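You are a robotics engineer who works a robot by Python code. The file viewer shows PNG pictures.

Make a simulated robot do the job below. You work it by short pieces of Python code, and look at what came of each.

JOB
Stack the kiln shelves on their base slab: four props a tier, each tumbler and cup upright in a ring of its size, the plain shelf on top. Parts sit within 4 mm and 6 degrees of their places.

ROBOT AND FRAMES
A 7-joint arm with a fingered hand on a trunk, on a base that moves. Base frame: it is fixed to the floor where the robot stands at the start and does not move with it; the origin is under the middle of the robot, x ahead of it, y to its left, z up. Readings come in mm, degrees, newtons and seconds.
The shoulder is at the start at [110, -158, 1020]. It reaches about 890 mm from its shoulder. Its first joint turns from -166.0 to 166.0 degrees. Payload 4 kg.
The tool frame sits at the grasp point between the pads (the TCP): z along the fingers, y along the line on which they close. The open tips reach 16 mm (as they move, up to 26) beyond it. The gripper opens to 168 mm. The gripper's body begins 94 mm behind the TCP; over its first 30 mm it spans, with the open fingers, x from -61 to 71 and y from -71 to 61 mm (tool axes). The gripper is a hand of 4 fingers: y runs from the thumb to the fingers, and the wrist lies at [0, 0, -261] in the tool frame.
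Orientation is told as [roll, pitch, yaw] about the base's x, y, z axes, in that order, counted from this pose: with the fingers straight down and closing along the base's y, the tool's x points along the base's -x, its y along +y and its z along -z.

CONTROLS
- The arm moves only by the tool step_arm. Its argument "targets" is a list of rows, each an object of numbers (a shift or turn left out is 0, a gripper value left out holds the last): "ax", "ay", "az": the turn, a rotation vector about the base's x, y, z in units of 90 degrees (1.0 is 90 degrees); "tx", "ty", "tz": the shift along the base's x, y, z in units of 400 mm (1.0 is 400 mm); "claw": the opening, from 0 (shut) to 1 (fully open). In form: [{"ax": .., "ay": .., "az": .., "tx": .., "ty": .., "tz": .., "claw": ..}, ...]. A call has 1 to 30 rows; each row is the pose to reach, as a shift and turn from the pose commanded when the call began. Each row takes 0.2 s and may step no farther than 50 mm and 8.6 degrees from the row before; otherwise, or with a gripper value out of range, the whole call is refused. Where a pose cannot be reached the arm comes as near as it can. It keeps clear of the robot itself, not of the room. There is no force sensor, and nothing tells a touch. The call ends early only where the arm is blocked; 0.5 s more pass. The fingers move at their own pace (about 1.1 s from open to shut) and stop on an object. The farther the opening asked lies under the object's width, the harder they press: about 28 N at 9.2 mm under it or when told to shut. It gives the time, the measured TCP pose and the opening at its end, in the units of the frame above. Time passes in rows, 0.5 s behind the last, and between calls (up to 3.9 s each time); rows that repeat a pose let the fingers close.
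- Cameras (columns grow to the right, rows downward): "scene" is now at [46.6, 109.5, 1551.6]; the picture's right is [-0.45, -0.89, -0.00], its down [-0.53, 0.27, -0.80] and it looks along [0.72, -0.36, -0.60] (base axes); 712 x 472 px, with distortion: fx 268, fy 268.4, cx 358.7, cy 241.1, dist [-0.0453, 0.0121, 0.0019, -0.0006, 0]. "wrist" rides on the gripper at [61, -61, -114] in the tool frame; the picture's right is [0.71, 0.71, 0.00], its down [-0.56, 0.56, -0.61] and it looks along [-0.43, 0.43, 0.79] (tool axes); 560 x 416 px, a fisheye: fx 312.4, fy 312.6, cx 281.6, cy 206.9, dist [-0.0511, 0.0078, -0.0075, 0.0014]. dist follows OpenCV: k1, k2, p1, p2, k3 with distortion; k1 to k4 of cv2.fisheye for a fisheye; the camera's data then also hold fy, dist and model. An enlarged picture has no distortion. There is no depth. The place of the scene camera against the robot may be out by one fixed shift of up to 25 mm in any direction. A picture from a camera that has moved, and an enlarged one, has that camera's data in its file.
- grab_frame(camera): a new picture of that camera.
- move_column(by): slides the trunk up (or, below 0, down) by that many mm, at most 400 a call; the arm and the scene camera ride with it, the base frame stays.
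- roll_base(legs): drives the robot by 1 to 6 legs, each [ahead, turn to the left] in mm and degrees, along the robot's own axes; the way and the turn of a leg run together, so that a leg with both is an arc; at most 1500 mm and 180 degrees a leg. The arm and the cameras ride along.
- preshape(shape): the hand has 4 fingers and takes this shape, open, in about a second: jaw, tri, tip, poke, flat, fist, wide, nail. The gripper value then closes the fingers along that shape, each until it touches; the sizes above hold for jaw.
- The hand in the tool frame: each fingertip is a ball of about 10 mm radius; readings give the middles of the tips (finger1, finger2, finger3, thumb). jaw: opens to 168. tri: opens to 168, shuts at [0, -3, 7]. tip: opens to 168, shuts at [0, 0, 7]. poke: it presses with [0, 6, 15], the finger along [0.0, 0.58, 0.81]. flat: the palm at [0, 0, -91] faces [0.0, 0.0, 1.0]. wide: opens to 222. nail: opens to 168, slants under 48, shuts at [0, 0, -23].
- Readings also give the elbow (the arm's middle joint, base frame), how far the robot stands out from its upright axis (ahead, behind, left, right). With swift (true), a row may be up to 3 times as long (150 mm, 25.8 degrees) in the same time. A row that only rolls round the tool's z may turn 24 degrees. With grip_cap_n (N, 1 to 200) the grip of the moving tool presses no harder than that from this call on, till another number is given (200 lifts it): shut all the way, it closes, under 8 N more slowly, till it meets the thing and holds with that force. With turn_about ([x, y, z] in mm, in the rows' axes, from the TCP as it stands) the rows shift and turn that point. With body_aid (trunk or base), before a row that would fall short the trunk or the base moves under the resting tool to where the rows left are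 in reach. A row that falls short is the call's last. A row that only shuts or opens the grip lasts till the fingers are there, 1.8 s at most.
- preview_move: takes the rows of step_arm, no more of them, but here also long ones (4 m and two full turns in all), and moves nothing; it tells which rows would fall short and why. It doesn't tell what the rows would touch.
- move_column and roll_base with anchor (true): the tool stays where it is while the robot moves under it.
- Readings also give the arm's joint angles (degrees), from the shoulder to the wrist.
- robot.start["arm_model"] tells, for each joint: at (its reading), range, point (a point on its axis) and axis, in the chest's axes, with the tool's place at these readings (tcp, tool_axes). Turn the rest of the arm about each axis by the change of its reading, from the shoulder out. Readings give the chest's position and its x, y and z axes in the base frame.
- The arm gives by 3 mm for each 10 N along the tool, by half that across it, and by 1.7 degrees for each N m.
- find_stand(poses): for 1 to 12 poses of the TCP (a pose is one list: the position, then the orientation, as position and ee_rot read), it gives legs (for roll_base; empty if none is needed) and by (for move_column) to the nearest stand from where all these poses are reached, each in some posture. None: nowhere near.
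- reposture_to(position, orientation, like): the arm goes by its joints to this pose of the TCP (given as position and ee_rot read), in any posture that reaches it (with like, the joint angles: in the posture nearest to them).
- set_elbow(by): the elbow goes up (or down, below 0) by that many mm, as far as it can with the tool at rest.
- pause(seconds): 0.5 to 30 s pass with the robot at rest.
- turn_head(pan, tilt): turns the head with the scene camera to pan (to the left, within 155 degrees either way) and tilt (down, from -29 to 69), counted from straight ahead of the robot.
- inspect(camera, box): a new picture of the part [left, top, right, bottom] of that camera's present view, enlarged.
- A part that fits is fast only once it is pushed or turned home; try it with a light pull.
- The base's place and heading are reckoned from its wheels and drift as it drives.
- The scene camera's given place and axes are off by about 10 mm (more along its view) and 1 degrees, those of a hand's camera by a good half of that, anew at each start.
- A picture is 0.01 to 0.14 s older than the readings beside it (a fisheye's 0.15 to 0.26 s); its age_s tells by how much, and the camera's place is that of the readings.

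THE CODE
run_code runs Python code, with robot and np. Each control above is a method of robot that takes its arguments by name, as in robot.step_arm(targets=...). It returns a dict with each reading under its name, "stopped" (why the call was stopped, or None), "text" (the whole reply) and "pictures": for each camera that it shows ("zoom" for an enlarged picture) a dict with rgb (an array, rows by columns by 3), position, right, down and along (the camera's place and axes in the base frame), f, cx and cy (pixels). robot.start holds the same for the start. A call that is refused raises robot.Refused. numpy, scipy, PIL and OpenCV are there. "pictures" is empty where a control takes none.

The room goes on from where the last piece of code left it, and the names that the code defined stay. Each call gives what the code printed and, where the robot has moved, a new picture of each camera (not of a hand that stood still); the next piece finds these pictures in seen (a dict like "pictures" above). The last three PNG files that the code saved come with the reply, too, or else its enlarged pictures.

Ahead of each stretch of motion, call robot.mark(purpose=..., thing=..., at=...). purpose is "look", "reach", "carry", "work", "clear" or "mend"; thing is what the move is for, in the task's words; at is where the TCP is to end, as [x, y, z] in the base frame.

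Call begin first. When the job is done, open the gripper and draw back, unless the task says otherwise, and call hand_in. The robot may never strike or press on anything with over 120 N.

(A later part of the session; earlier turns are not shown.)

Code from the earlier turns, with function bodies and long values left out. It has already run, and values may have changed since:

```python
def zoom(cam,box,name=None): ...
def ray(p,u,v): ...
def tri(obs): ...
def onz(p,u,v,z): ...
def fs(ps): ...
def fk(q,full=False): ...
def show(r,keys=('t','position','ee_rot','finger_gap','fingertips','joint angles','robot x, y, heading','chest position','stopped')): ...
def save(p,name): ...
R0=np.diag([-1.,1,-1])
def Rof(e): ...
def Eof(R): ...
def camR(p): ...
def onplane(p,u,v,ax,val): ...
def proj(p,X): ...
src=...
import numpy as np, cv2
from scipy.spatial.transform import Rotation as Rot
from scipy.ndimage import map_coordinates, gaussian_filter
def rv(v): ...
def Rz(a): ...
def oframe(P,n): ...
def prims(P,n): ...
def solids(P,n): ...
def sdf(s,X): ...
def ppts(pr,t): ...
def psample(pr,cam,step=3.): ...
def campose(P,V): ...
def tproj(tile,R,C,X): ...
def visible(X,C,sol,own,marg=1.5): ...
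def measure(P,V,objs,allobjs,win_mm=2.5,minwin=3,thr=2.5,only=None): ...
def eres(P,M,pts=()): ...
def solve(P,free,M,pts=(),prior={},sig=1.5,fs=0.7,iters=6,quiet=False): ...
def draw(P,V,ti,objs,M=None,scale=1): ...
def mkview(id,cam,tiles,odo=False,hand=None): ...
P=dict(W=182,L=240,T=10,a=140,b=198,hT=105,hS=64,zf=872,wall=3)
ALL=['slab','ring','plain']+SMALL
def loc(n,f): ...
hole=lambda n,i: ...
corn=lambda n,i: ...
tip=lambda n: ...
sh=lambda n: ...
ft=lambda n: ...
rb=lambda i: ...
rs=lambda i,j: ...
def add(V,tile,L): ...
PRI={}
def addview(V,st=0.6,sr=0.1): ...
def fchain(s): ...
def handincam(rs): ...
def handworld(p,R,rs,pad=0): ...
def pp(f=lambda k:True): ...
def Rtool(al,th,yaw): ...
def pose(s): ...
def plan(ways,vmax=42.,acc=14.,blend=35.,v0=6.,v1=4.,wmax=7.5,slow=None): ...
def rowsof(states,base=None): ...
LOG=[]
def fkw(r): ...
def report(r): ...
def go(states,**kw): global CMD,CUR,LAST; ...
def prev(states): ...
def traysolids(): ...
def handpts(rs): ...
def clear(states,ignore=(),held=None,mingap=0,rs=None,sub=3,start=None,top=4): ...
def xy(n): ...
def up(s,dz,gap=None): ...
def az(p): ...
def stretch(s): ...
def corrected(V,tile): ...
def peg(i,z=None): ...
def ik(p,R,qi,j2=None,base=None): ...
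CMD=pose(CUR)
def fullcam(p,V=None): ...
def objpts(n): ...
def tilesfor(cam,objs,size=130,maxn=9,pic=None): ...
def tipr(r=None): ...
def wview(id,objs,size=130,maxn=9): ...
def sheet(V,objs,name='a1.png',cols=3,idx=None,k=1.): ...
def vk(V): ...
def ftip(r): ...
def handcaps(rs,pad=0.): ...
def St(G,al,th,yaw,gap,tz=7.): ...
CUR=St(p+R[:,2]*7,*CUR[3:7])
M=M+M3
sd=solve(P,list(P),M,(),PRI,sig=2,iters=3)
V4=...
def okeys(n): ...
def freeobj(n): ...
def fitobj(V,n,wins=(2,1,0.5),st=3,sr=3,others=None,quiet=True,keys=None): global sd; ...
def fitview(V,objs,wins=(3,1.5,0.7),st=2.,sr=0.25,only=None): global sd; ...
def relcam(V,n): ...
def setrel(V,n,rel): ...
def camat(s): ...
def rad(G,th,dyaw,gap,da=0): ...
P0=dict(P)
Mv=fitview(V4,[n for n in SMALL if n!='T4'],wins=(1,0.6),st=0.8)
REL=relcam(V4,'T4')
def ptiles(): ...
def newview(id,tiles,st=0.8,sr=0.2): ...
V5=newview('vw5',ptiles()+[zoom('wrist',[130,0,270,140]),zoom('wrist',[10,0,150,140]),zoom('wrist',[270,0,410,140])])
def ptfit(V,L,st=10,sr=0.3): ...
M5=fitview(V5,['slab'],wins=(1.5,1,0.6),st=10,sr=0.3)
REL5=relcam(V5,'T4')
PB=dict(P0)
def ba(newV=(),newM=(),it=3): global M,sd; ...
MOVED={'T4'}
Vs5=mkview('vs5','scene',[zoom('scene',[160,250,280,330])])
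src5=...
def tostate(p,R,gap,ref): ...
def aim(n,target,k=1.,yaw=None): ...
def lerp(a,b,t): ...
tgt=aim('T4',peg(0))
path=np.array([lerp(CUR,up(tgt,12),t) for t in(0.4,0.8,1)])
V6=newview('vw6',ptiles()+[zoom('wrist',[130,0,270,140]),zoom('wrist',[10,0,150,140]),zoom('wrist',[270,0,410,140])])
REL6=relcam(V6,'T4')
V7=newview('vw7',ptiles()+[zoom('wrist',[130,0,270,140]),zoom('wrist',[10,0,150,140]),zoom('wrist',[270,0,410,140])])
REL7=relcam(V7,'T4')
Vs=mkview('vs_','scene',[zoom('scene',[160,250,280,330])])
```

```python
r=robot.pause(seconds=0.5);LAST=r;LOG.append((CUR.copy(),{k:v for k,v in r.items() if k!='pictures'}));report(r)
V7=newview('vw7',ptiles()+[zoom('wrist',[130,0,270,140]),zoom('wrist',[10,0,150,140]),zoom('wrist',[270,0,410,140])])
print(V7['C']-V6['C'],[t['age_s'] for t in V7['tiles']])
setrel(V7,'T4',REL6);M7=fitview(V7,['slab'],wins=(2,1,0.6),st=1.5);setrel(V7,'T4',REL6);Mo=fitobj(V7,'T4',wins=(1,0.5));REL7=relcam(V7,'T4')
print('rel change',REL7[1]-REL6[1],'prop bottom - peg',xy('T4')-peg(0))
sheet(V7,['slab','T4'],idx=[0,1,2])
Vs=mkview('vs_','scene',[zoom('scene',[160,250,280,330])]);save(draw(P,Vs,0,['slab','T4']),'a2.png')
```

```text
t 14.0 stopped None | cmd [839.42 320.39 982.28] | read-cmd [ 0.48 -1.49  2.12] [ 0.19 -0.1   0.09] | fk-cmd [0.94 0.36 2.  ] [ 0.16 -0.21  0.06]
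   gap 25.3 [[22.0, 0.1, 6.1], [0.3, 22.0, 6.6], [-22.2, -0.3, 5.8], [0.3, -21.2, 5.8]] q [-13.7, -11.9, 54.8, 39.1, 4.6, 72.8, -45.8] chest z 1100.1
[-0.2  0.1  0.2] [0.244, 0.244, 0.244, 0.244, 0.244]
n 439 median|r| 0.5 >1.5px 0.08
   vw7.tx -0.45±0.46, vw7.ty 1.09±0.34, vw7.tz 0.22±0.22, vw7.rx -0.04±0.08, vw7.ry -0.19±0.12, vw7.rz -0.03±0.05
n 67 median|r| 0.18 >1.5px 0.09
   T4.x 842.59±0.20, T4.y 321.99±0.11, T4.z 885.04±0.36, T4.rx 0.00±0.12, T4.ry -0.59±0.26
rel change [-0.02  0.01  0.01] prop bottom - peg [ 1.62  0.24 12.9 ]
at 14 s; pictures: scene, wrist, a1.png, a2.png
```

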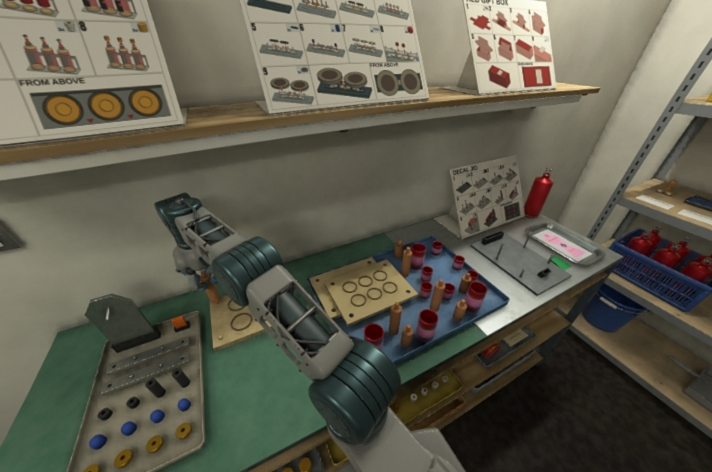

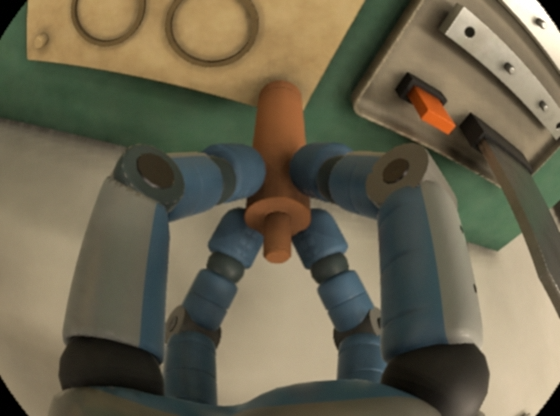

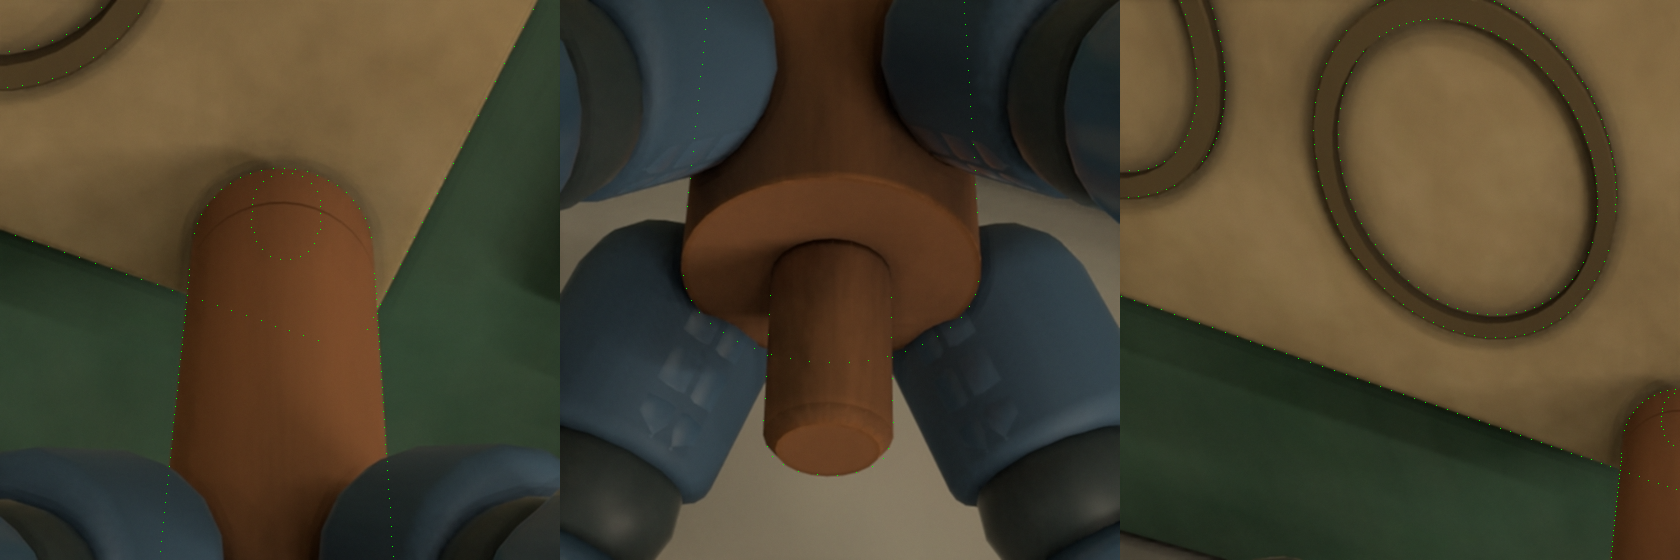

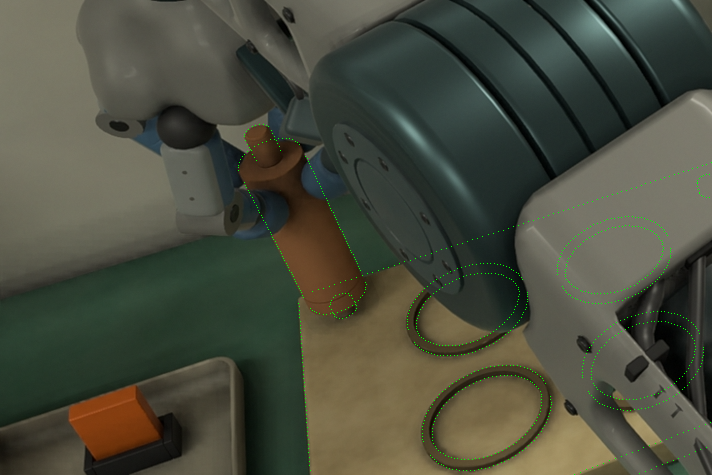

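```python
def armcaps(r=None):
    r=r or LAST;p,R,pt=fkw(r)
    return [('cap',pt[2],pt[3],75),('cap',pt[3],pt[4],70),('cap',pt[4],pt[5],62),('cap',pt[5],pt[5]+R[:,2]*130,55),('cap',pt[1],pt[2],80),('cap',p+R@np.array([61,-61,-116.]),p+R@np.array([40,-40,-170.]),24)]+handworld(p,R,tipr(r),3)
def sview(id,boxes):
    V=mkview(id,'scene',[zoom('scene',b) for b in boxes]);V['extra']=armcaps();addview(V,0.8,0.12);return V
Vs=sview('vs7',[[160,250,280,330]])
fitview(Vs,['slab'],wins=(2,1),st=0.8,sr=0.12)
save(draw(P,Vs,0,['slab','T4'],scale=2)[200:750,400:1100],'a1.png')
Pk=dict(P);Mo=fitobj([V7,Vs],'T4',wins=(1.5,1,0.6));print(xy('T4')-peg(0),[(m['V']['id'],m['pn'],len(m['t']),eres(P,[m]).mean().round(2)) for m in Mo])
save(draw(P,Vs,0,['slab','T4'],scale=2)[200:750,400:1100],'a2.png')
```

```text
n 303 median|r| 0.31 >1.5px 0.06
   vs7.tx -0.15±0.71, vs7.ty -0.16±0.72, vs7.tz 0.04±0.75, vs7.rx -0.01±0.07, vs7.ry -0.00±0.05, vs7.rz -0.01±0.07
n 119 median|r| 0.17 >1.5px 0.06
   T4.x 842.59±0.20, T4.y 322.00±0.10, T4.z 884.95±0.33, T4.rx -0.02±0.12, T4.ry -0.51±0.25
[ 1.62  0.25 12.81] [('vw7', 'sil', 3, np.float64(-0.2)), ('vw7', 'sil', 26, np.float64(-0.0)), ('vw7', 'bot', 15, np.float64(0.03)), ('vw7', 'top', 5, np.float64(-0.96)), ('vw7', 'psil', 9, np.float64(0.06)), ('vw7', 'ptop', 10, np.float64(0.99)), ('vs7', 'sil', 36, np.float64(0.06)), ('vs7', 'bot', 15, np.float64(-0.68))]
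at 14 s; pictures: a1.png, a2.png
```

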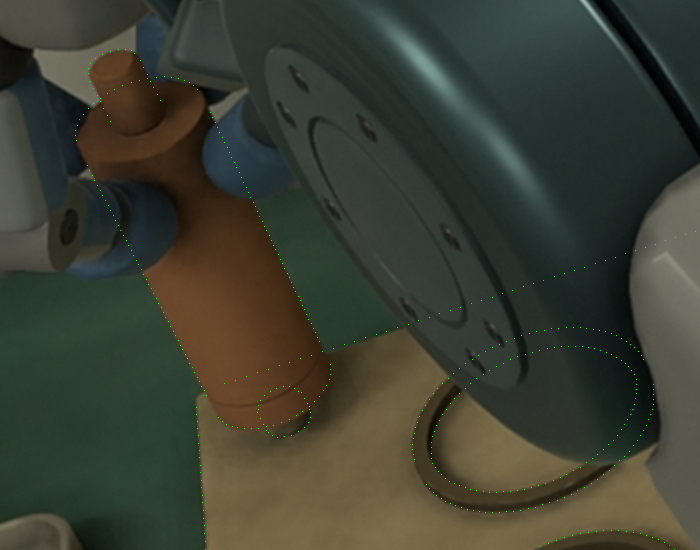

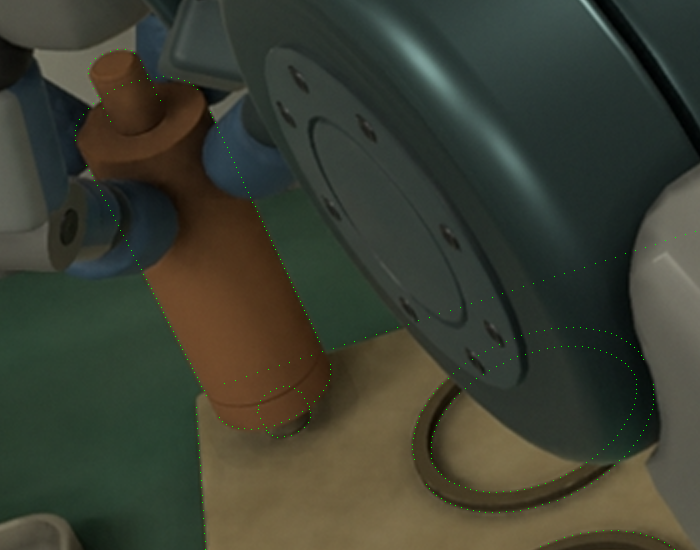

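```python
tgt=aim('T4',peg(0),k=0.7);print(CUR,tgt)
path=np.array([up(tgt,z) for z in(11,8,4,1,-0.3,-0.3)])
r=go(path)
V8=newview('vw8',ptiles()+[zoom('wrist',[130,0,270,140]),zoom('wrist',[10,0,150,140]),zoom('wrist',[270,0,410,140])])
setrel(V8,'T4',REL7);M8=fitview(V8,['slab'],wins=(2,1,0.6),st=1.5);setrel(V8,'T4',REL7);Mo=fitobj(V8,'T4',wins=(1.5,0.5));REL8=relcam(V8,'T4')
print('rel change',REL8[1]-REL7[1],'prop bottom - peg',xy('T4')-peg(0))
sheet(V8,['slab','T4'],idx=[0,1,2])
Vs=mkview('vs_','scene',[zoom('scene',[160,250,280,330])]);save(draw(P,Vs,0,['slab','T4']),'a2.png')
```

```text
[840.89 320.99 975.46  22.17  13.04 -20.31   0.     7.  ] [839.83 320.72 962.67  22.84  12.71 -20.33   0.     7.  ]
t 15.2 stopped None | cmd [838.41 320.12 969.19] | read-cmd [ 2.19 -1.02  2.61] [ 0.06 -0.2  -0.04] | fk-cmd [0.02 0.3  3.16] [ 0.01 -0.22 -0.01]
   gap 25.3 [[22.0, 0.1, 6.1], [0.3, 22.0, 6.6], [-22.2, -0.3, 5.8], [0.3, -21.2, 5.8]] q [-13.1, -12.7, 54.9, 41.3, 4.2, 70.9, -45.1] chest z 1100.2
   NOTE ["joints allow a turn about the tool's z of: [210.0, -120.0]"]
n 437 median|r| 0.52 >1.5px 0.12
   vw8.tx -1.42±0.40, vw8.ty 0.51±0.31, vw8.tz 0.44±0.20, vw8.rx -0.08±0.08, vw8.ry -0.09±0.11, vw8.rz 0.01±0.05
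n 68 median|r| 0.2 >1.5px 0.12
   T4.x 840.38±0.19, T4.y 321.60±0.11, T4.z 873.96±0.35, T4.rx -0.08±0.12, T4.ry -0.21±0.25
rel change [ 0.07  0.04 -0.12] prop bottom - peg [-0.6  -0.15  1.82]
at 15 s; pictures: scene, wrist, a1.png, a2.png
```

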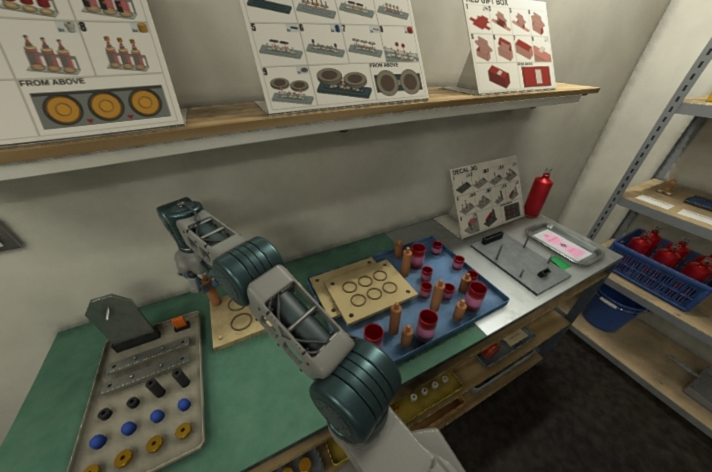

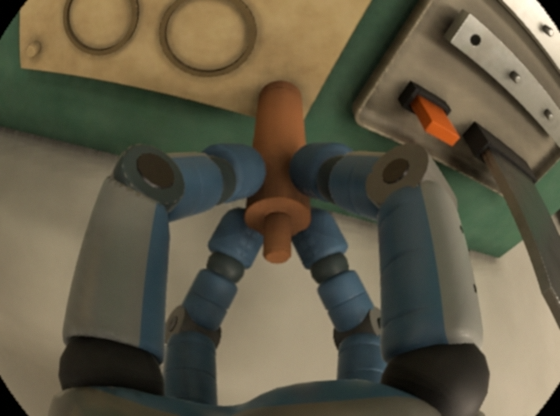

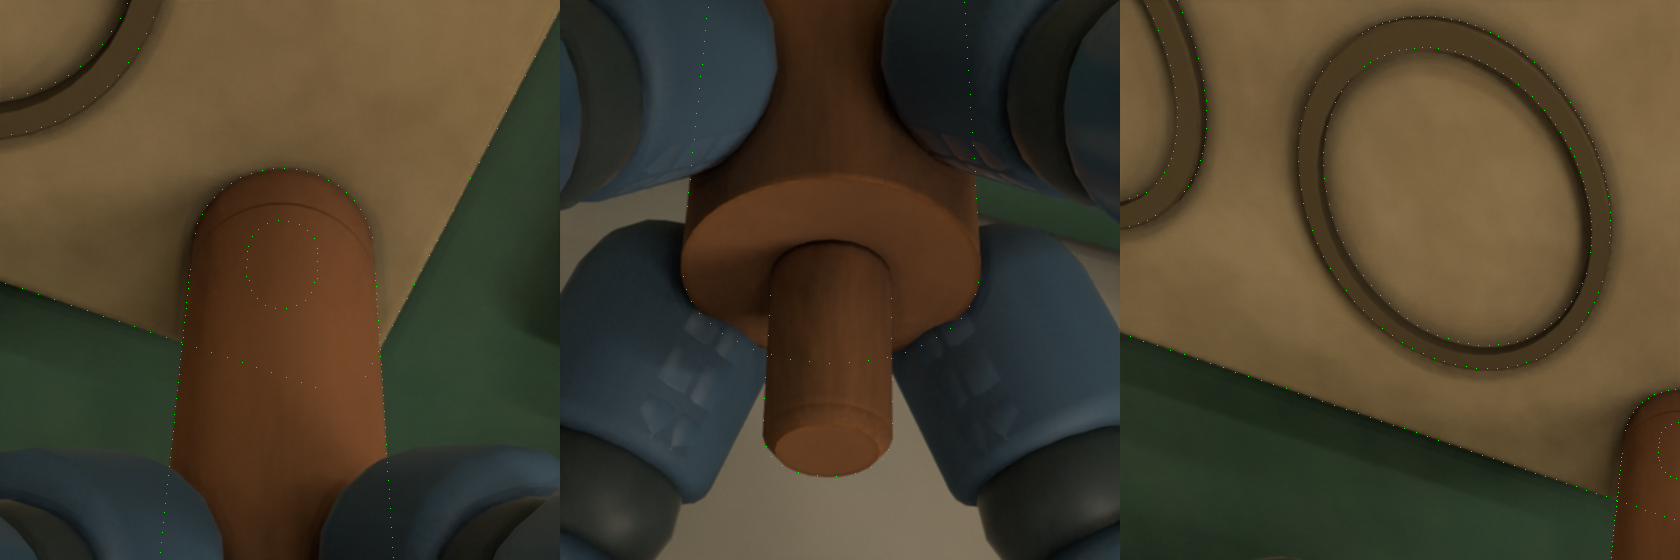

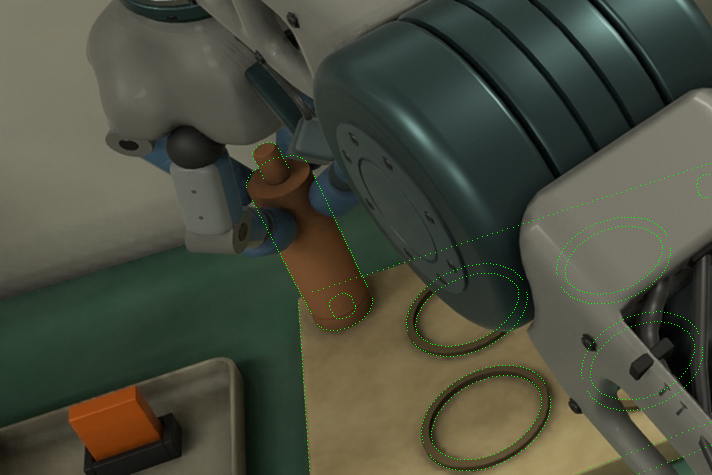

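```python
def look(id,objs,n,rel,tiles=None,wins=(2,1,0.6)):
    V=newview(id,tiles or (ptiles()+[zoom('wrist',[130,0,270,140]),zoom('wrist',[10,0,150,140]),zoom('wrist',[270,0,410,140])]))
    setrel(V,n,rel);V['M']=fitview(V,objs,wins=wins,st=1.5);setrel(V,n,rel);fitobj(V,n,wins=(1.5,0.8,0.5));rel2=relcam(V,n)
    print('   rel change',rel2[1]-rel[1]);return V,rel2
s=CUR.copy();s[0]+=0.4
r=go([up(s,-1.5),up(s,-3),up(s,-3)])
V9,REL9=look('vw9',['slab'],'T4',REL8);print(xy('T4')-peg(0))
```

```text
t 15.9 stopped None | cmd [838.81 320.12 966.19] | read-cmd [ 1.79 -1.02  5.31] [ 0.11 -0.33 -0.02] | fk-cmd [-0.44  0.01  5.51] [ 0.07 -0.33 -0.  ]
   gap 25.4 [[20.3, 0.3, 6.2], [0.3, 22.0, 6.6], [-22.2, -0.3, 5.8], [0.3, -21.2, 5.8]] q [-12.9, -12.9, 54.8, 41.7, 4.1, 70.5, -45.0] chest z 1100.2
   NOTE ["joints allow a turn about the tool's z of: [210.0, -120.0]"]
n 436 median|r| 0.51 >1.5px 0.13
   vw9.tx -0.12±0.40, vw9.ty 0.34±0.32, vw9.tz 0.89±0.20, vw9.rx -0.08±0.08, vw9.ry -0.20±0.11, vw9.rz -0.03±0.05
n 69 median|r| 0.29 >1.5px 0.1
   T4.x 840.35±0.19, T4.y 321.60±0.11, T4.z 873.86±0.35, T4.rx -0.05±0.12, T4.ry -0.04±0.26
   rel change [ 0.12 -0.1  -0.56]
[-0.62 -0.15  1.72]
at 16 s; pictures: scene, wrist, 133_zoom.png, 134_zoom.png, 135_zoom.png
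```

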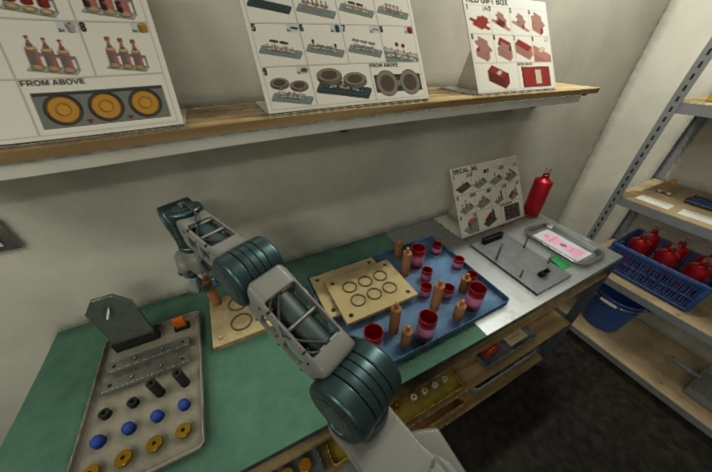

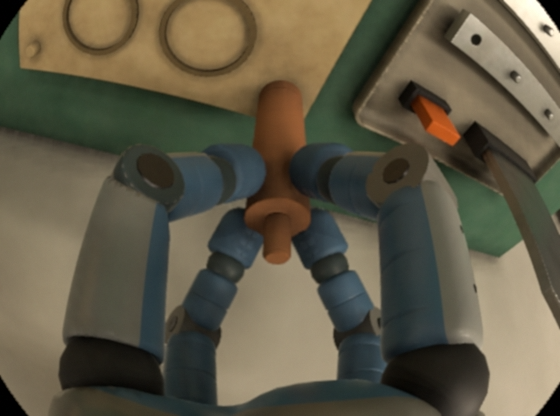

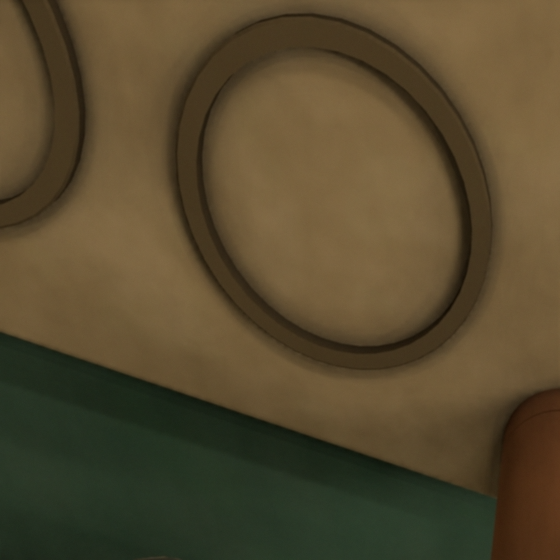

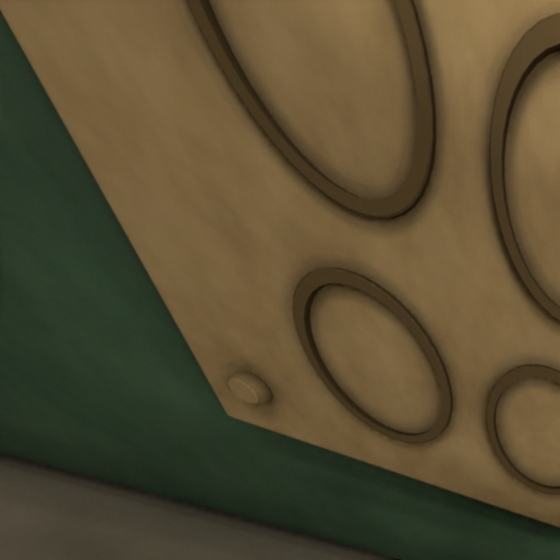

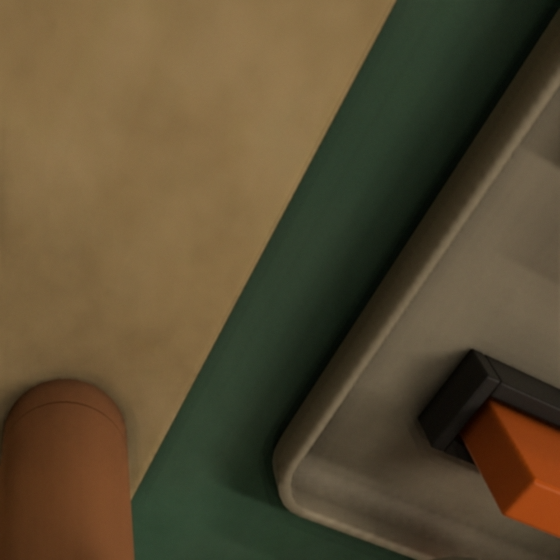

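```python
for m in V9['M']: print(m['ti'],m['pn'],len(m['t']),'%.2f %.2f'%(np.median(eres(P,[m])/m['w']),np.std(eres(P,[m])/m['w'])),end=' | ')
Q=dict(P);keys=['rb.ro','rb.ri','ring.h','W','L','peg.r','peg.h']+vk(V9)+vk(V7)
pr={k:(0,2 if '.t' in k else 0.25) for k in vk(V9)+vk(V7)};pr.update({'W':(190,0.5),'L':(250,0.5)})
s_=solve(Q,keys,V9['M']+M7,(),pr,sig=2);print({k:(round(Q[k],2),round(s_[k],2)) for k in keys})
print([(t['f'],t['cx'],t['cy']) for t in V9['tiles']])
save(draw(P,V9,2,['slab'],scale=2),'a1.png');save(draw(P,V9,3,['slab'],scale=2),'a2.png')
```

```text
0 top0 6 -0.48 0.05 | 2 top0 21 -0.49 0.09 | 3 top0 21 -0.29 0.06 | 3 top1 23 -0.94 0.52 | 3 pegt1 10 -0.55 0.77 | 3 pegb1 10 -0.07 0.45 | 3 pegs1 6 -0.03 1.59 | 0 top3 12 0.14 0.14 | 4 top3 11 -0.52 0.13 | 0 rot0 8 -2.40 1.27 | 2 rot0 24 -0.30 1.45 | 2 rit0 23 1.02 0.52 | 2 rob0 32 -0.63 0.67 | 0 rib0 6 -2.09 0.30 | 2 rib0 22 -1.00 0.80 | 2 rot1 2 -0.01 0.01 | 3 rot1 30 -1.01 0.28 | 2 rit1 12 0.68 0.53 | 3 rit1 12 0.32 1.28 | 2 rob1 14 -0.17 0.90 | 3 rob1 18 -0.00 0.44 | 2 rib1 2 -1.61 0.46 | 3 rib1 26 -0.66 0.35 | 3 rot2 13 0.22 1.16 | 3 rit2 15 0.07 0.42 | 3 rob2 23 -0.36 0.59 | 3 rib2 12 -0.40 0.20 | 3 rot3 12 0.14 0.67 | 3 rib3 10 0.05 0.17 | n 875 median|r| 0.3 >1.5px 0.06
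{'rb.ro': (31.26, np.float64(0.05)), 'rb.ri': (27.55, np.float64(0.05)), 'ring.h': (4.37, np.float64(0.27)), 'W': (189.11, np.float64(0.26)), 'L': (249.2, np.float64(0.21)), 'peg.r': (5.68, np.float64(0.19)), 'peg.h': (8.75, np.float64(0.58)), 'vw9.tx': (0.22, np.float64(0.42)), 'vw9.ty': (0.56, np.float64(0.28)), 'vw9.tz': (0.61, np.float64(0.26)), 'vw9.rx': (-0.18, np.float64(0.07)), 'vw9.ry': (-0.1, np.float64(0.12)), 'vw9.rz': (-0.03, np.float64(0.05)), 'vw7.tx': (0.02, np.float64(0.47)), 'vw7.ty': (1.29, np.float64(0.31)), 'vw7.tz': (-0.09, np.float64(0.27)), 'vw7.rx': (-0.12, np.float64(0.07)), 'vw7.ry': (-0.07, np.float64(0.13)), 'vw7.rz': (-0.04, np.float64(0.05))}
[(1248.5, 287.3, 708.1), (1406.8, 287.7, 217.3), (798.4, 564.0, 733.9), (293.2, 628.6, 628.6), (842.9, 67.8, 743.6)]
at 16 s; pictures: a1.png, a2.png
```

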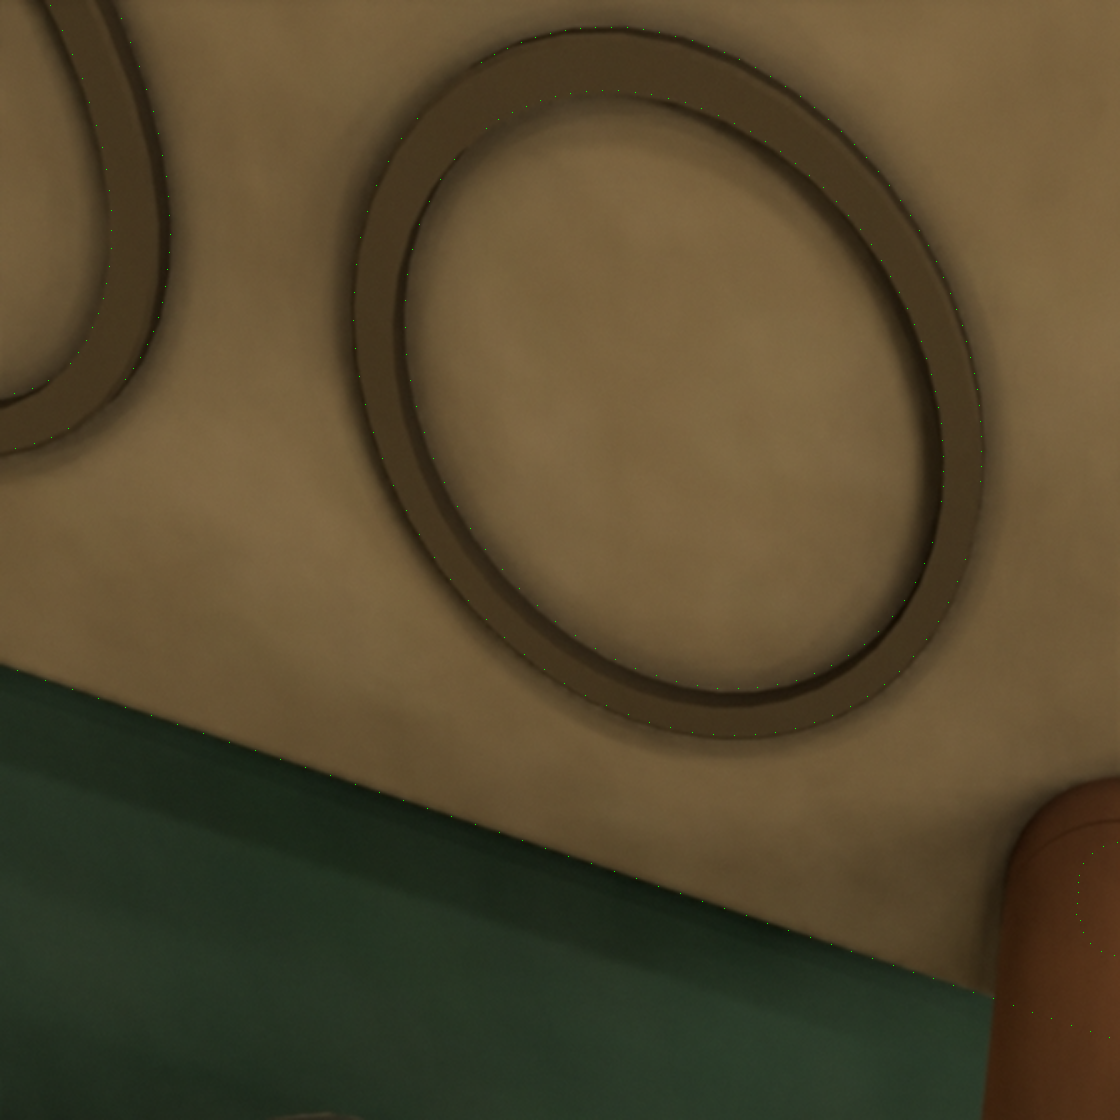

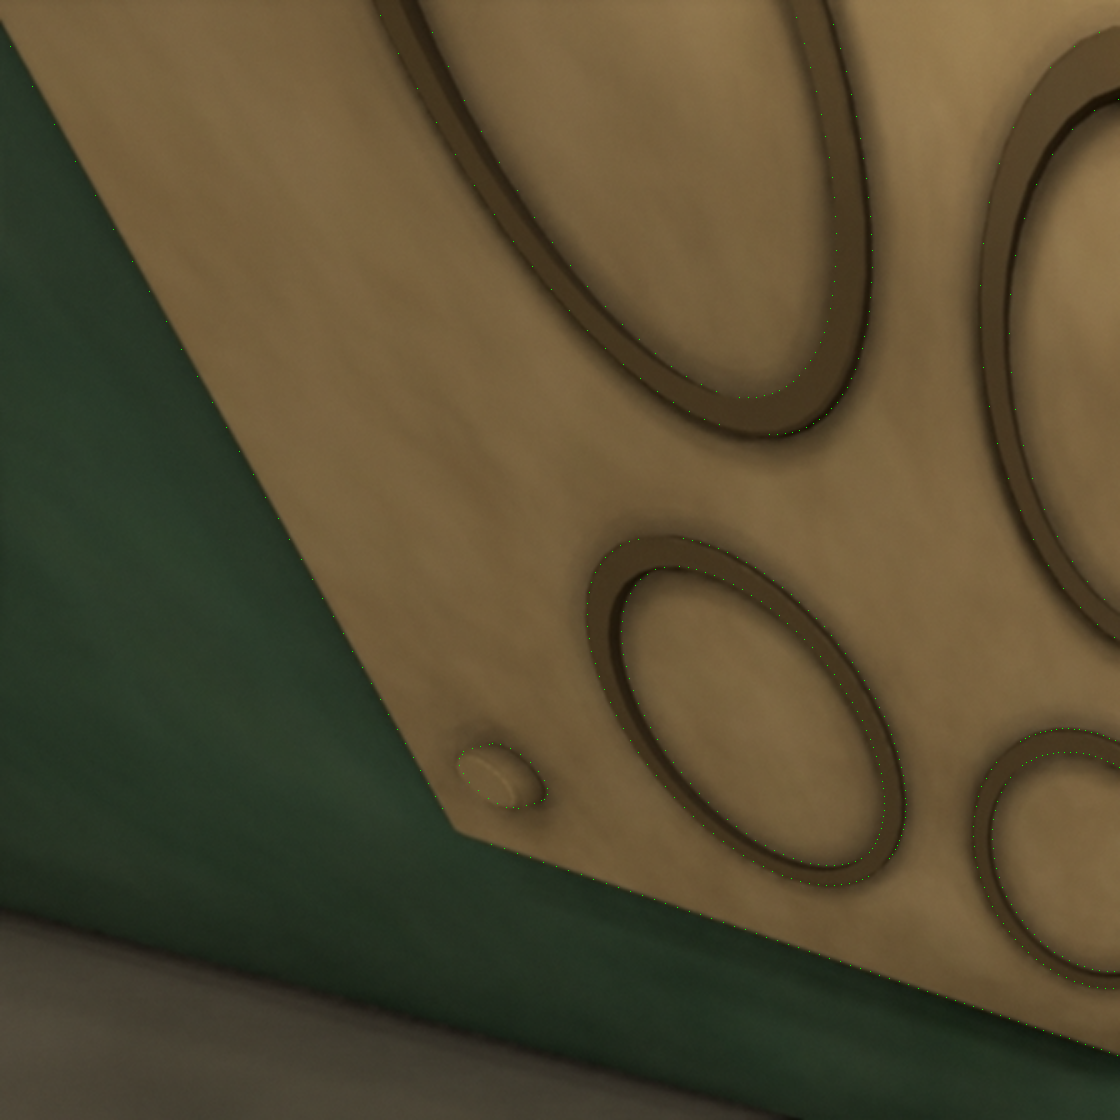

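```python
def reg(V,gam,off):
    for t in V['tiles']:
        t.setdefault('cx0',t['cx']);t.setdefault('cy0',t['cy']);t['cx']=t['cx0']+off;t['cy']=t['cy0']+off
        a=(t['rgb'].astype(np.float32)/255)**gam*255
        t['g']=gaussian_filter(a*(0.4**(0.5-gam))*0.5/gam,(0.8,0.8,0))
import io,contextlib
Pk=dict(P)
for gam in(0.5,1,2):
    for off in(0,-0.5,0.5):
        reg(V9,gam,off);P.update(Pk)
        with contextlib.redirect_stdout(io.StringIO()):
            Ms=fitview(V9,['slab'],wins=(0.6,0.6),st=1.5);setrel(V9,'T4',REL9);Mo=fitobj(V9,'T4',wins=(0.5,0.5))
        print(gam,off,np.median(np.abs(eres(P,Ms))).round(3),np.median(np.abs(eres(P,Mo))).round(3),xy('T4')-peg(0),round(P['T4.rx'],2),round(P['T4.ry'],2),[round(P[k],2) for k in vk(V9)])
P.update(Pk)
```

```text
0.5 0 0.511 0.285 [-0.62 -0.15  1.72] -0.05 -0.04 [-0.12, 0.34, 0.88, -0.08, -0.2, -0.03]
0.5 -0.5 0.522 0.307 [-0.63 -0.18  1.72] -0.02 -0.0 [-0.0, 0.19, 0.93, -0.07, -0.16, -0.04]
0.5 0.5 0.527 0.282 [-0.62 -0.13  1.71] -0.08 -0.08 [-0.23, 0.47, 0.83, -0.09, -0.25, -0.02]
1 0 0.507 0.183 [-0.72 -0.19  1.81] -0.07 -0.01 [-0.09, 0.4, 0.96, -0.1, -0.19, -0.03]
1 -0.5 0.505 0.2 [-0.73 -0.22  1.81] -0.05 0.04 [0.04, 0.27, 1.02, -0.09, -0.14, -0.04]
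1 0.5 0.522 0.192 [-0.72 -0.17  1.8 ] -0.1 -0.04 [-0.2, 0.53, 0.92, -0.1, -0.24, -0.02]
2 0 0.446 0.187 [-0.85 -0.32  2.06] -0.14 0.04 [-0.02, 0.51, 1.2, -0.13, -0.17, -0.04]
2 -0.5 0.424 0.184 [-0.86 -0.34  2.08] -0.11 0.06 [0.06, 0.38, 1.24, -0.12, -0.13, -0.05]
2 0.5 0.522 0.192 [-0.85 -0.29  2.04] -0.17 0.01 [-0.12, 0.64, 1.15, -0.13, -0.21, -0.03]
at 16 s; pictures: none, as the robot has not moved
```

```python
reg(V9,1,0);reg(V7,1,0)
src=src.replace("np.sqrt(tile['rgb'].astype(np.float32)/255)*255","tile['rgb'].astype(np.float32)*0.8").replace("w,l=P['W']/2,P['L']/2;t=","e=P.get('slab.e',0) if n=='slab' else 0;w,l=P['W']/2-e,P['L']/2-e;t=");exec(src)
P.update({'slab.e':0.3,'W':190.,'L':250.,'a':144.,'b':204.,'rb.dx':80.,'rb.dy':80.,'rs.dx':62.,'rs.dy':58.,'prop.r':15.,'pin.r':6.,'T4.z':P['slab.z'],'T4.rx':0.,'T4.ry':0.})
keys=['rb.ro','rb.ri','ring.h','slab.e','peg.r','peg.h','hT','pin.h','T4.x','T4.y']+vk(V9)+vk(V7)
pr={k:(0,2 if '.t' in k else 0.25) for k in vk(V9)+vk(V7)};pr.update({'hT':(105,0.3),'pin.h':(18.8,0.5),'peg.h':(8,0.3),'ring.h':(4,0.2)})
P['T4.x']+=0.8;P['T4.y']+=0.35
for w in(1.2,0.6):
    Mc=measure(P,V9,['slab','T4'],ALL,w,3)+measure(P,V7,['slab'],ALL,w,3);sd=solve(P,keys,Mc,(),pr,sig=2)
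pp(lambda k:k in keys);print(xy('T4')-peg(0))
Pk=dict(P);fitview(V9,['slab'],wins=(0.6,),st=1.5);fitobj(V9,'T4',wins=(0.5,0.5));print('free fit',xy('T4')-peg(0));P.update(Pk)
for da in(-20,-10,0,10,20):
    g=rad(xy('T3')+[0,0,86],6,da,48);print(da,clear(plan([up(g,60),g])))
```

```text
n 932 median|r| 0.24 >1.5px 0.05
n 933 median|r| 0.26 >1.5px 0.06
hT 105.16±0.26, peg.h 8.00±0.27, peg.r 5.88±0.20, ring.h 3.99±0.16, rb.ro 31.28±0.04, rb.ri 27.42±0.04, pin.h 19.08±0.29, T4.x 840.71±0.17, T4.y 321.50±0.12, vw7.tx 0.17±0.43, vw7.rx -0.16±0.07, vw7.ty 1.26±0.30, vw7.ry -0.05±0.11, vw7.tz -0.78±0.23, vw7.rz -0.06±0.05, vw9.tx 0.42±0.35, vw9.rx -0.16±0.06, vw9.ty 0.32±0.23, vw9.ry -0.07±0.10, vw9.tz 0.02±0.19, vw9.rz -0.03±0.05, slab.e 0.87±0.09
[-0.24 -0.28  0.  ]
n 433 median|r| 0.24 >1.5px 0.06
   vw9.tx 0.34±0.34, vw9.ty 0.53±0.26, vw9.tz -0.06±0.18, vw9.rx -0.21±0.07, vw9.ry -0.09±0.10, vw9.rz -0.04±0.05
n 64 median|r| 0.25 >1.5px 0.11
n 64 median|r| 0.24 >1.5px 0.12
   T4.x 840.65±0.20, T4.y 321.39±0.12, T4.z 872.16±0.37, T4.rx -0.24±0.12, T4.ry 0.20±0.27
free fit [-0.3  -0.39  0.02]
-20 [('U4', 2.9), ('T3', 8.3), ('C4', 35.5), ('ring', 36.0)]
-10 [('U4', 7.0), ('T3', 8.3), ('C4', 35.7), ('ring', 36.9)]
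0 [('T3', 8.3), ('U4', 12.1), ('C4', 36.8), ('ring', 38.5)]
10 [('T3', 8.3), ('U4', 12.5), ('ring', 37.9), ('C4', 38.8)]
20 [('U4', 7.2), ('T3', 8.3), ('ring', 37.1), ('C4', 41.6)]
at 16 s; pictures: none, as the robot has not moved
```

```python
P.update({'T4.z':P['slab.z'],'T4.rx':0.,'T4.ry':0.})
def back(s,dz,db,dth=0,gap=None):
    s=up(s,dz,gap);a=np.radians(s[3]);s[0]-=db*np.cos(a);s[1]-=db*np.sin(a);s[4]+=dth;return s
rel_=up(CUR,3.5);op=up(rel_,0,54)
b1=back(op,58,10,3)
p1=np.vstack([rel_,op,plan([op,b1],v1=20)])
g=rad(xy('T3')+[0,0,86],6,5,48)
ways=[op,b1,rad([770,170,1030],13,-35,52),rad([725,-200,1025],7,-5,48),up(g,68),g]
path=np.vstack([rel_,op,plan(ways,vmax=46,blend=[22,80,80,28])])
print(len(path),clear(path[1:]),max(map(stretch,path)));prev(path)
```

```text
22 [('T3', 8.3), ('T4', 9.1), ('U4', 14.8), ('C4', 37.7)] 537.5059890830162
preview: every row is in reach | fingertips at the last pose, as now bent (base frame): [[704.0, -302.0, 941.0], [732.0, -291.0, 943.0], [743.0, -320.0, 946.0], [714.0, -330.0, 944.0]]
at 16 s; pictures: scene, wrist
```

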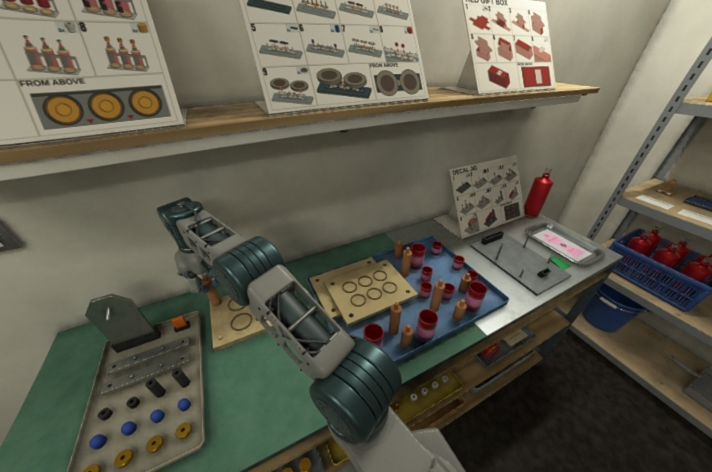

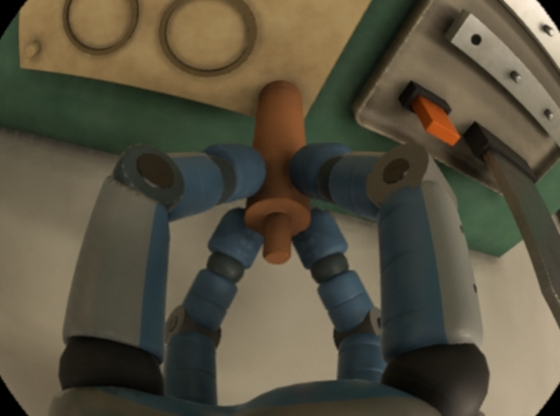

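```python
def mark(purpose,thing,s): robot.mark(purpose=purpose,thing=thing,at=pose(s)[0].round(1).tolist())
mark('clear','tall prop',b1)
r=go(np.vstack([rel_,op,plan([op,b1],v1=10)]))
path=plan([b1]+ways[2:],vmax=46,blend=[80,80,28],v0=10);print(clear(path,start=CUR))
mark('reach','tall prop',g)
r=go(np.vstack([path,g]))
V10=newview('vw10',ptiles()+tilesfor('wrist',['ring','plain','U4','S4','C1','C4'],140,4,pic=robot.grab_frame(camera='wrist')['pictures']['wrist']))
sheet(V10,ALL)
```

```text
t 18.4 stopped None | cmd [ 829.27  316.1  1027.6 ] | read-cmd [ 0.23  0.7  -1.  ] [-0.09  0.03  0.  ] | fk-cmd [-0.22  0.01  0.51] [-0.03  0.02 -0.04]
   gap 54.2 [[37.2, 0.4, 6.9], [-1.1, 36.4, 7.5], [-37.2, -0.1, 7.0], [0.2, -37.0, 6.9]] q [-11.9, -14.7, 46.1, 46.4, 5.8, 71.8, -45.9] chest z 1100.1
   NOTE ["joints allow a turn about the tool's z of: [260.0, -120.0]"]
[('T3', 8.3), ('U4', 14.8), ('T4', 22.1), ('C4', 37.7)]
t 22.8 stopped None | cmd [ 722.3  -310.63  949.6 ] | read-cmd [-1.1  -0.97 -0.4 ] [-0.04  0.1  -0.06] | fk-cmd [-0.71 -0.22 -0.09] [-0.02  0.02 -0.07]
   gap 48.8 [[33.7, -0.3, 5.8], [0.8, 33.5, 7.0], [-32.7, 0.2, 7.1], [0.0, -33.8, 7.6]] q [38.6, -8.5, 33.7, 81.5, 0.5, 58.8, -93.2] chest z 1100.1
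   NOTE ["joints allow a turn about the tool's z of: [270.0, -80.0]"]
at 23 s; pictures: scene, wrist, a1.png
```

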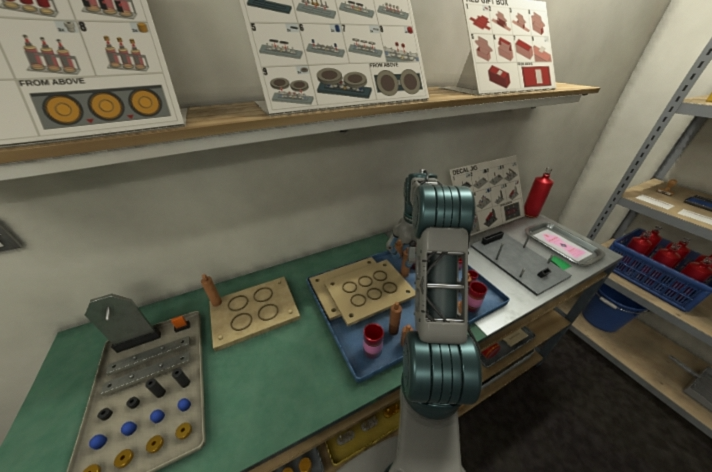

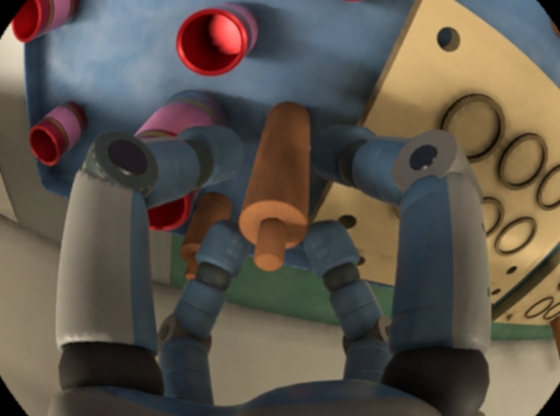

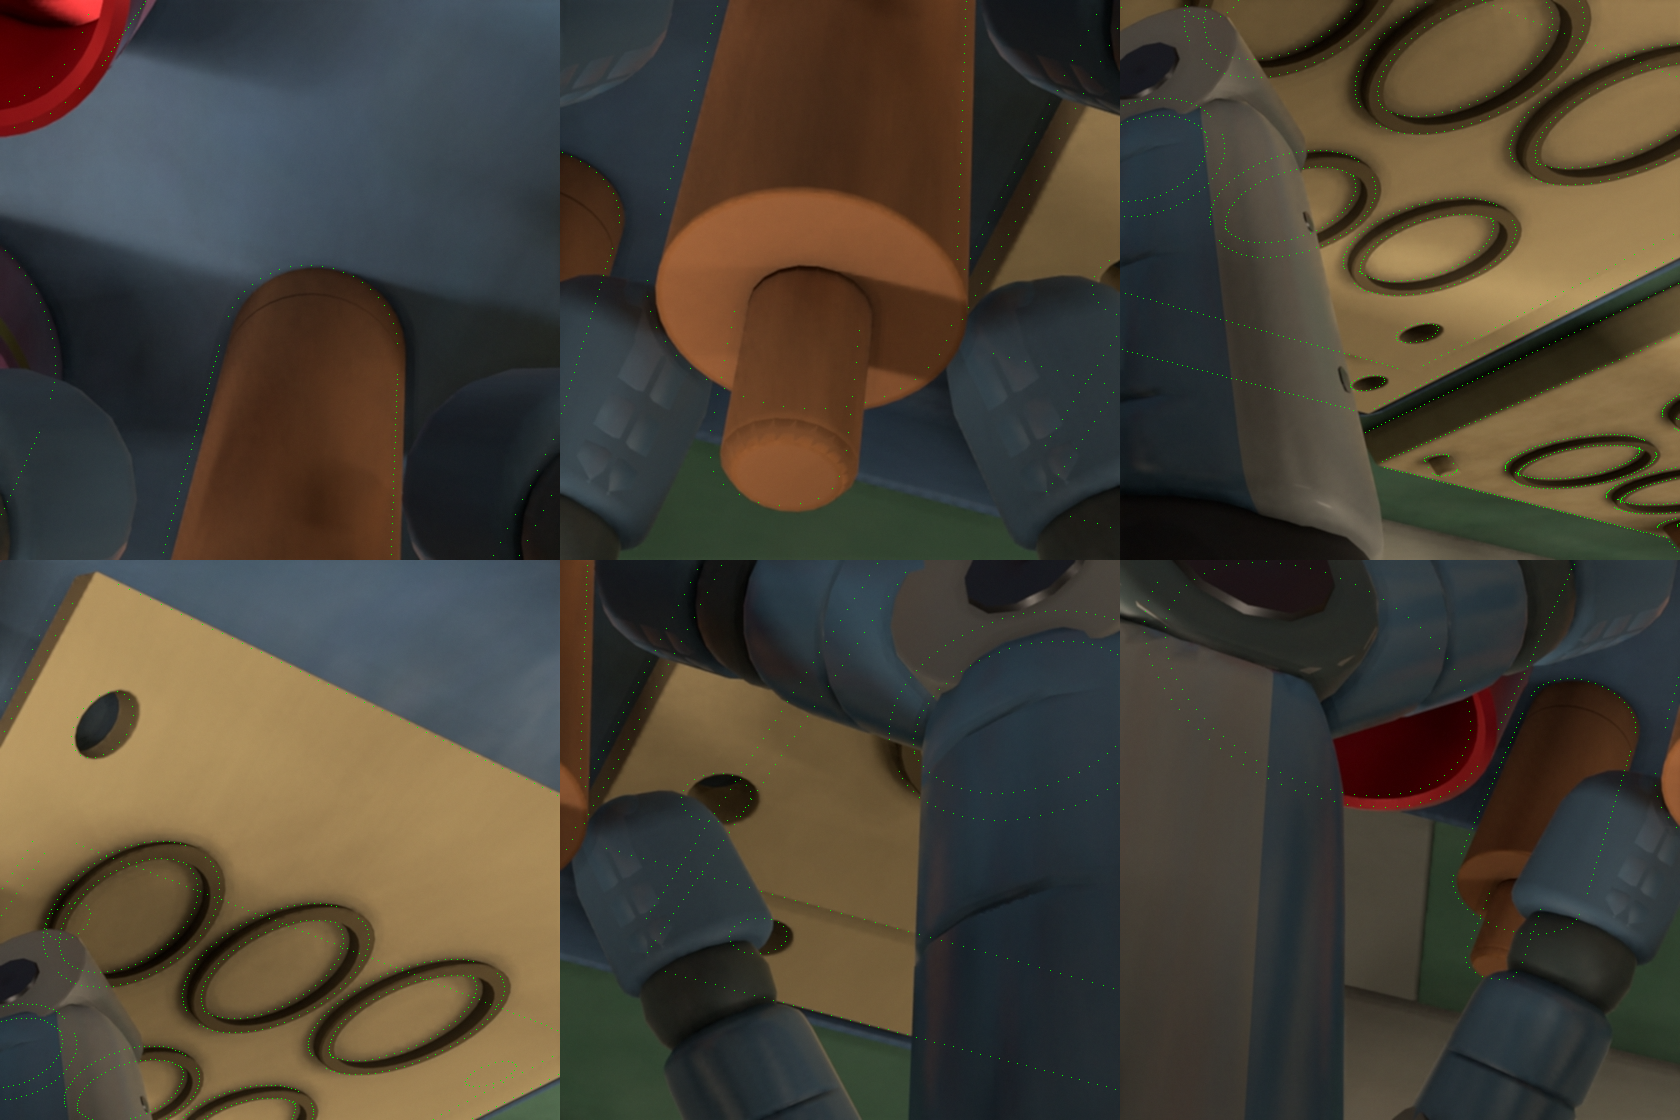

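```python
TR=lambda: [n for n in ALL if n not in MOVED and n!='slab']
M10=fitview(V10,TR(),wins=(2,1,0.6),st=1.5);PEND=[(V10,M10)]
def grab(n,cap=12):
    r=go([up(CUR,0,0)],grip_cap_n=cap);MOVED.add(n);freeobj(n)
def handV(id,tiles=None):
    return newview(id,tiles or ptiles())
def firstrel(n,Vprev,tiles=None):
    V=handV('vwh',tiles)
    if Vprev is not None:
        V['R'],V['C']=Vprev['R'],Vprev['C']
        for k in vk(V): P[k]=P[k.replace('vwh',Vprev['id'])]
    fitobj(V,n,wins=(2.5,1,0.5));return V,relcam(V,n)
print('centre offset',CUR[:3]-xy('T3'))
grab('T3');V,REL=firstrel('T3',V10);sheet(V,['T3'])
gh=CUR[2]-P['zf'];off=Rz(az(peg(1))-CUR[3])@(CUR[:3]-xy('T3'));off[2]=gh
hov=St(peg(1)+off+[0,0,17],az(peg(1)),6,az(peg(1))+5,0)
ways=[CUR,up(CUR,66),rad([765,-100,CUR[2]+72],6,5,0),up(hov,26)-[18,45,0,3,0,3,0,0],hov]
path=plan(ways,vmax=46,blend=[22,80,30]);print(len(path),clear(path,held=('T3',gh),mingap=26),max(map(stretch,path)));prev(path)
```

```text
n 484 median|r| 0.34 >1.5px 0.08
   vw10.tx 0.03±0.18, vw10.ty -1.02±0.07, vw10.tz -0.45±0.09, vw10.rx -0.01±0.02, vw10.ry -0.06±0.05, vw10.rz -0.08±0.03
centre offset [ 0.  0. 86.]
t 24.3 stopped None | cmd [ 722.3  -310.63  949.6 ] | read-cmd [-1.1  -0.87 -0.3 ] [-0.04  0.1  -0.06] | fk-cmd [-1.11 -0.11 -0.14] [ 0.03  0.11 -0.07]
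   gap 25.4 [[22.5, -0.6, 5.9], [-0.3, 22.4, 7.2], [-23.6, 0.3, 6.9], [0.7, -22.3, 6.0]] q [38.6, -8.5, 33.7, 81.5, 0.5, 58.9, -93.2] chest z 1100.1
   NOTE ["joints allow a turn about the tool's z of: [270.0, -80.0]"]
n 64 median|r| 0.14 >1.5px 0.12
   T3.x 722.84±0.18, T3.y -311.10±0.10, T3.z 856.71±0.33, T3.rx 0.09±0.07, T3.ry 0.02±0.19
15 [('~slab', 17.0), ('~ring', 19.6), ('U4', 21.2), ('~U4', 28.6)] 524.4387096469048
preview: every row is in reach | fingertips at the last pose, as now bent (base frame): [[831.0, 113.0, 974.0], [847.0, 139.0, 975.0], [874.0, 124.0, 978.0], [858.0, 97.0, 976.0]]
at 24 s; pictures: scene, wrist, a1.png
```

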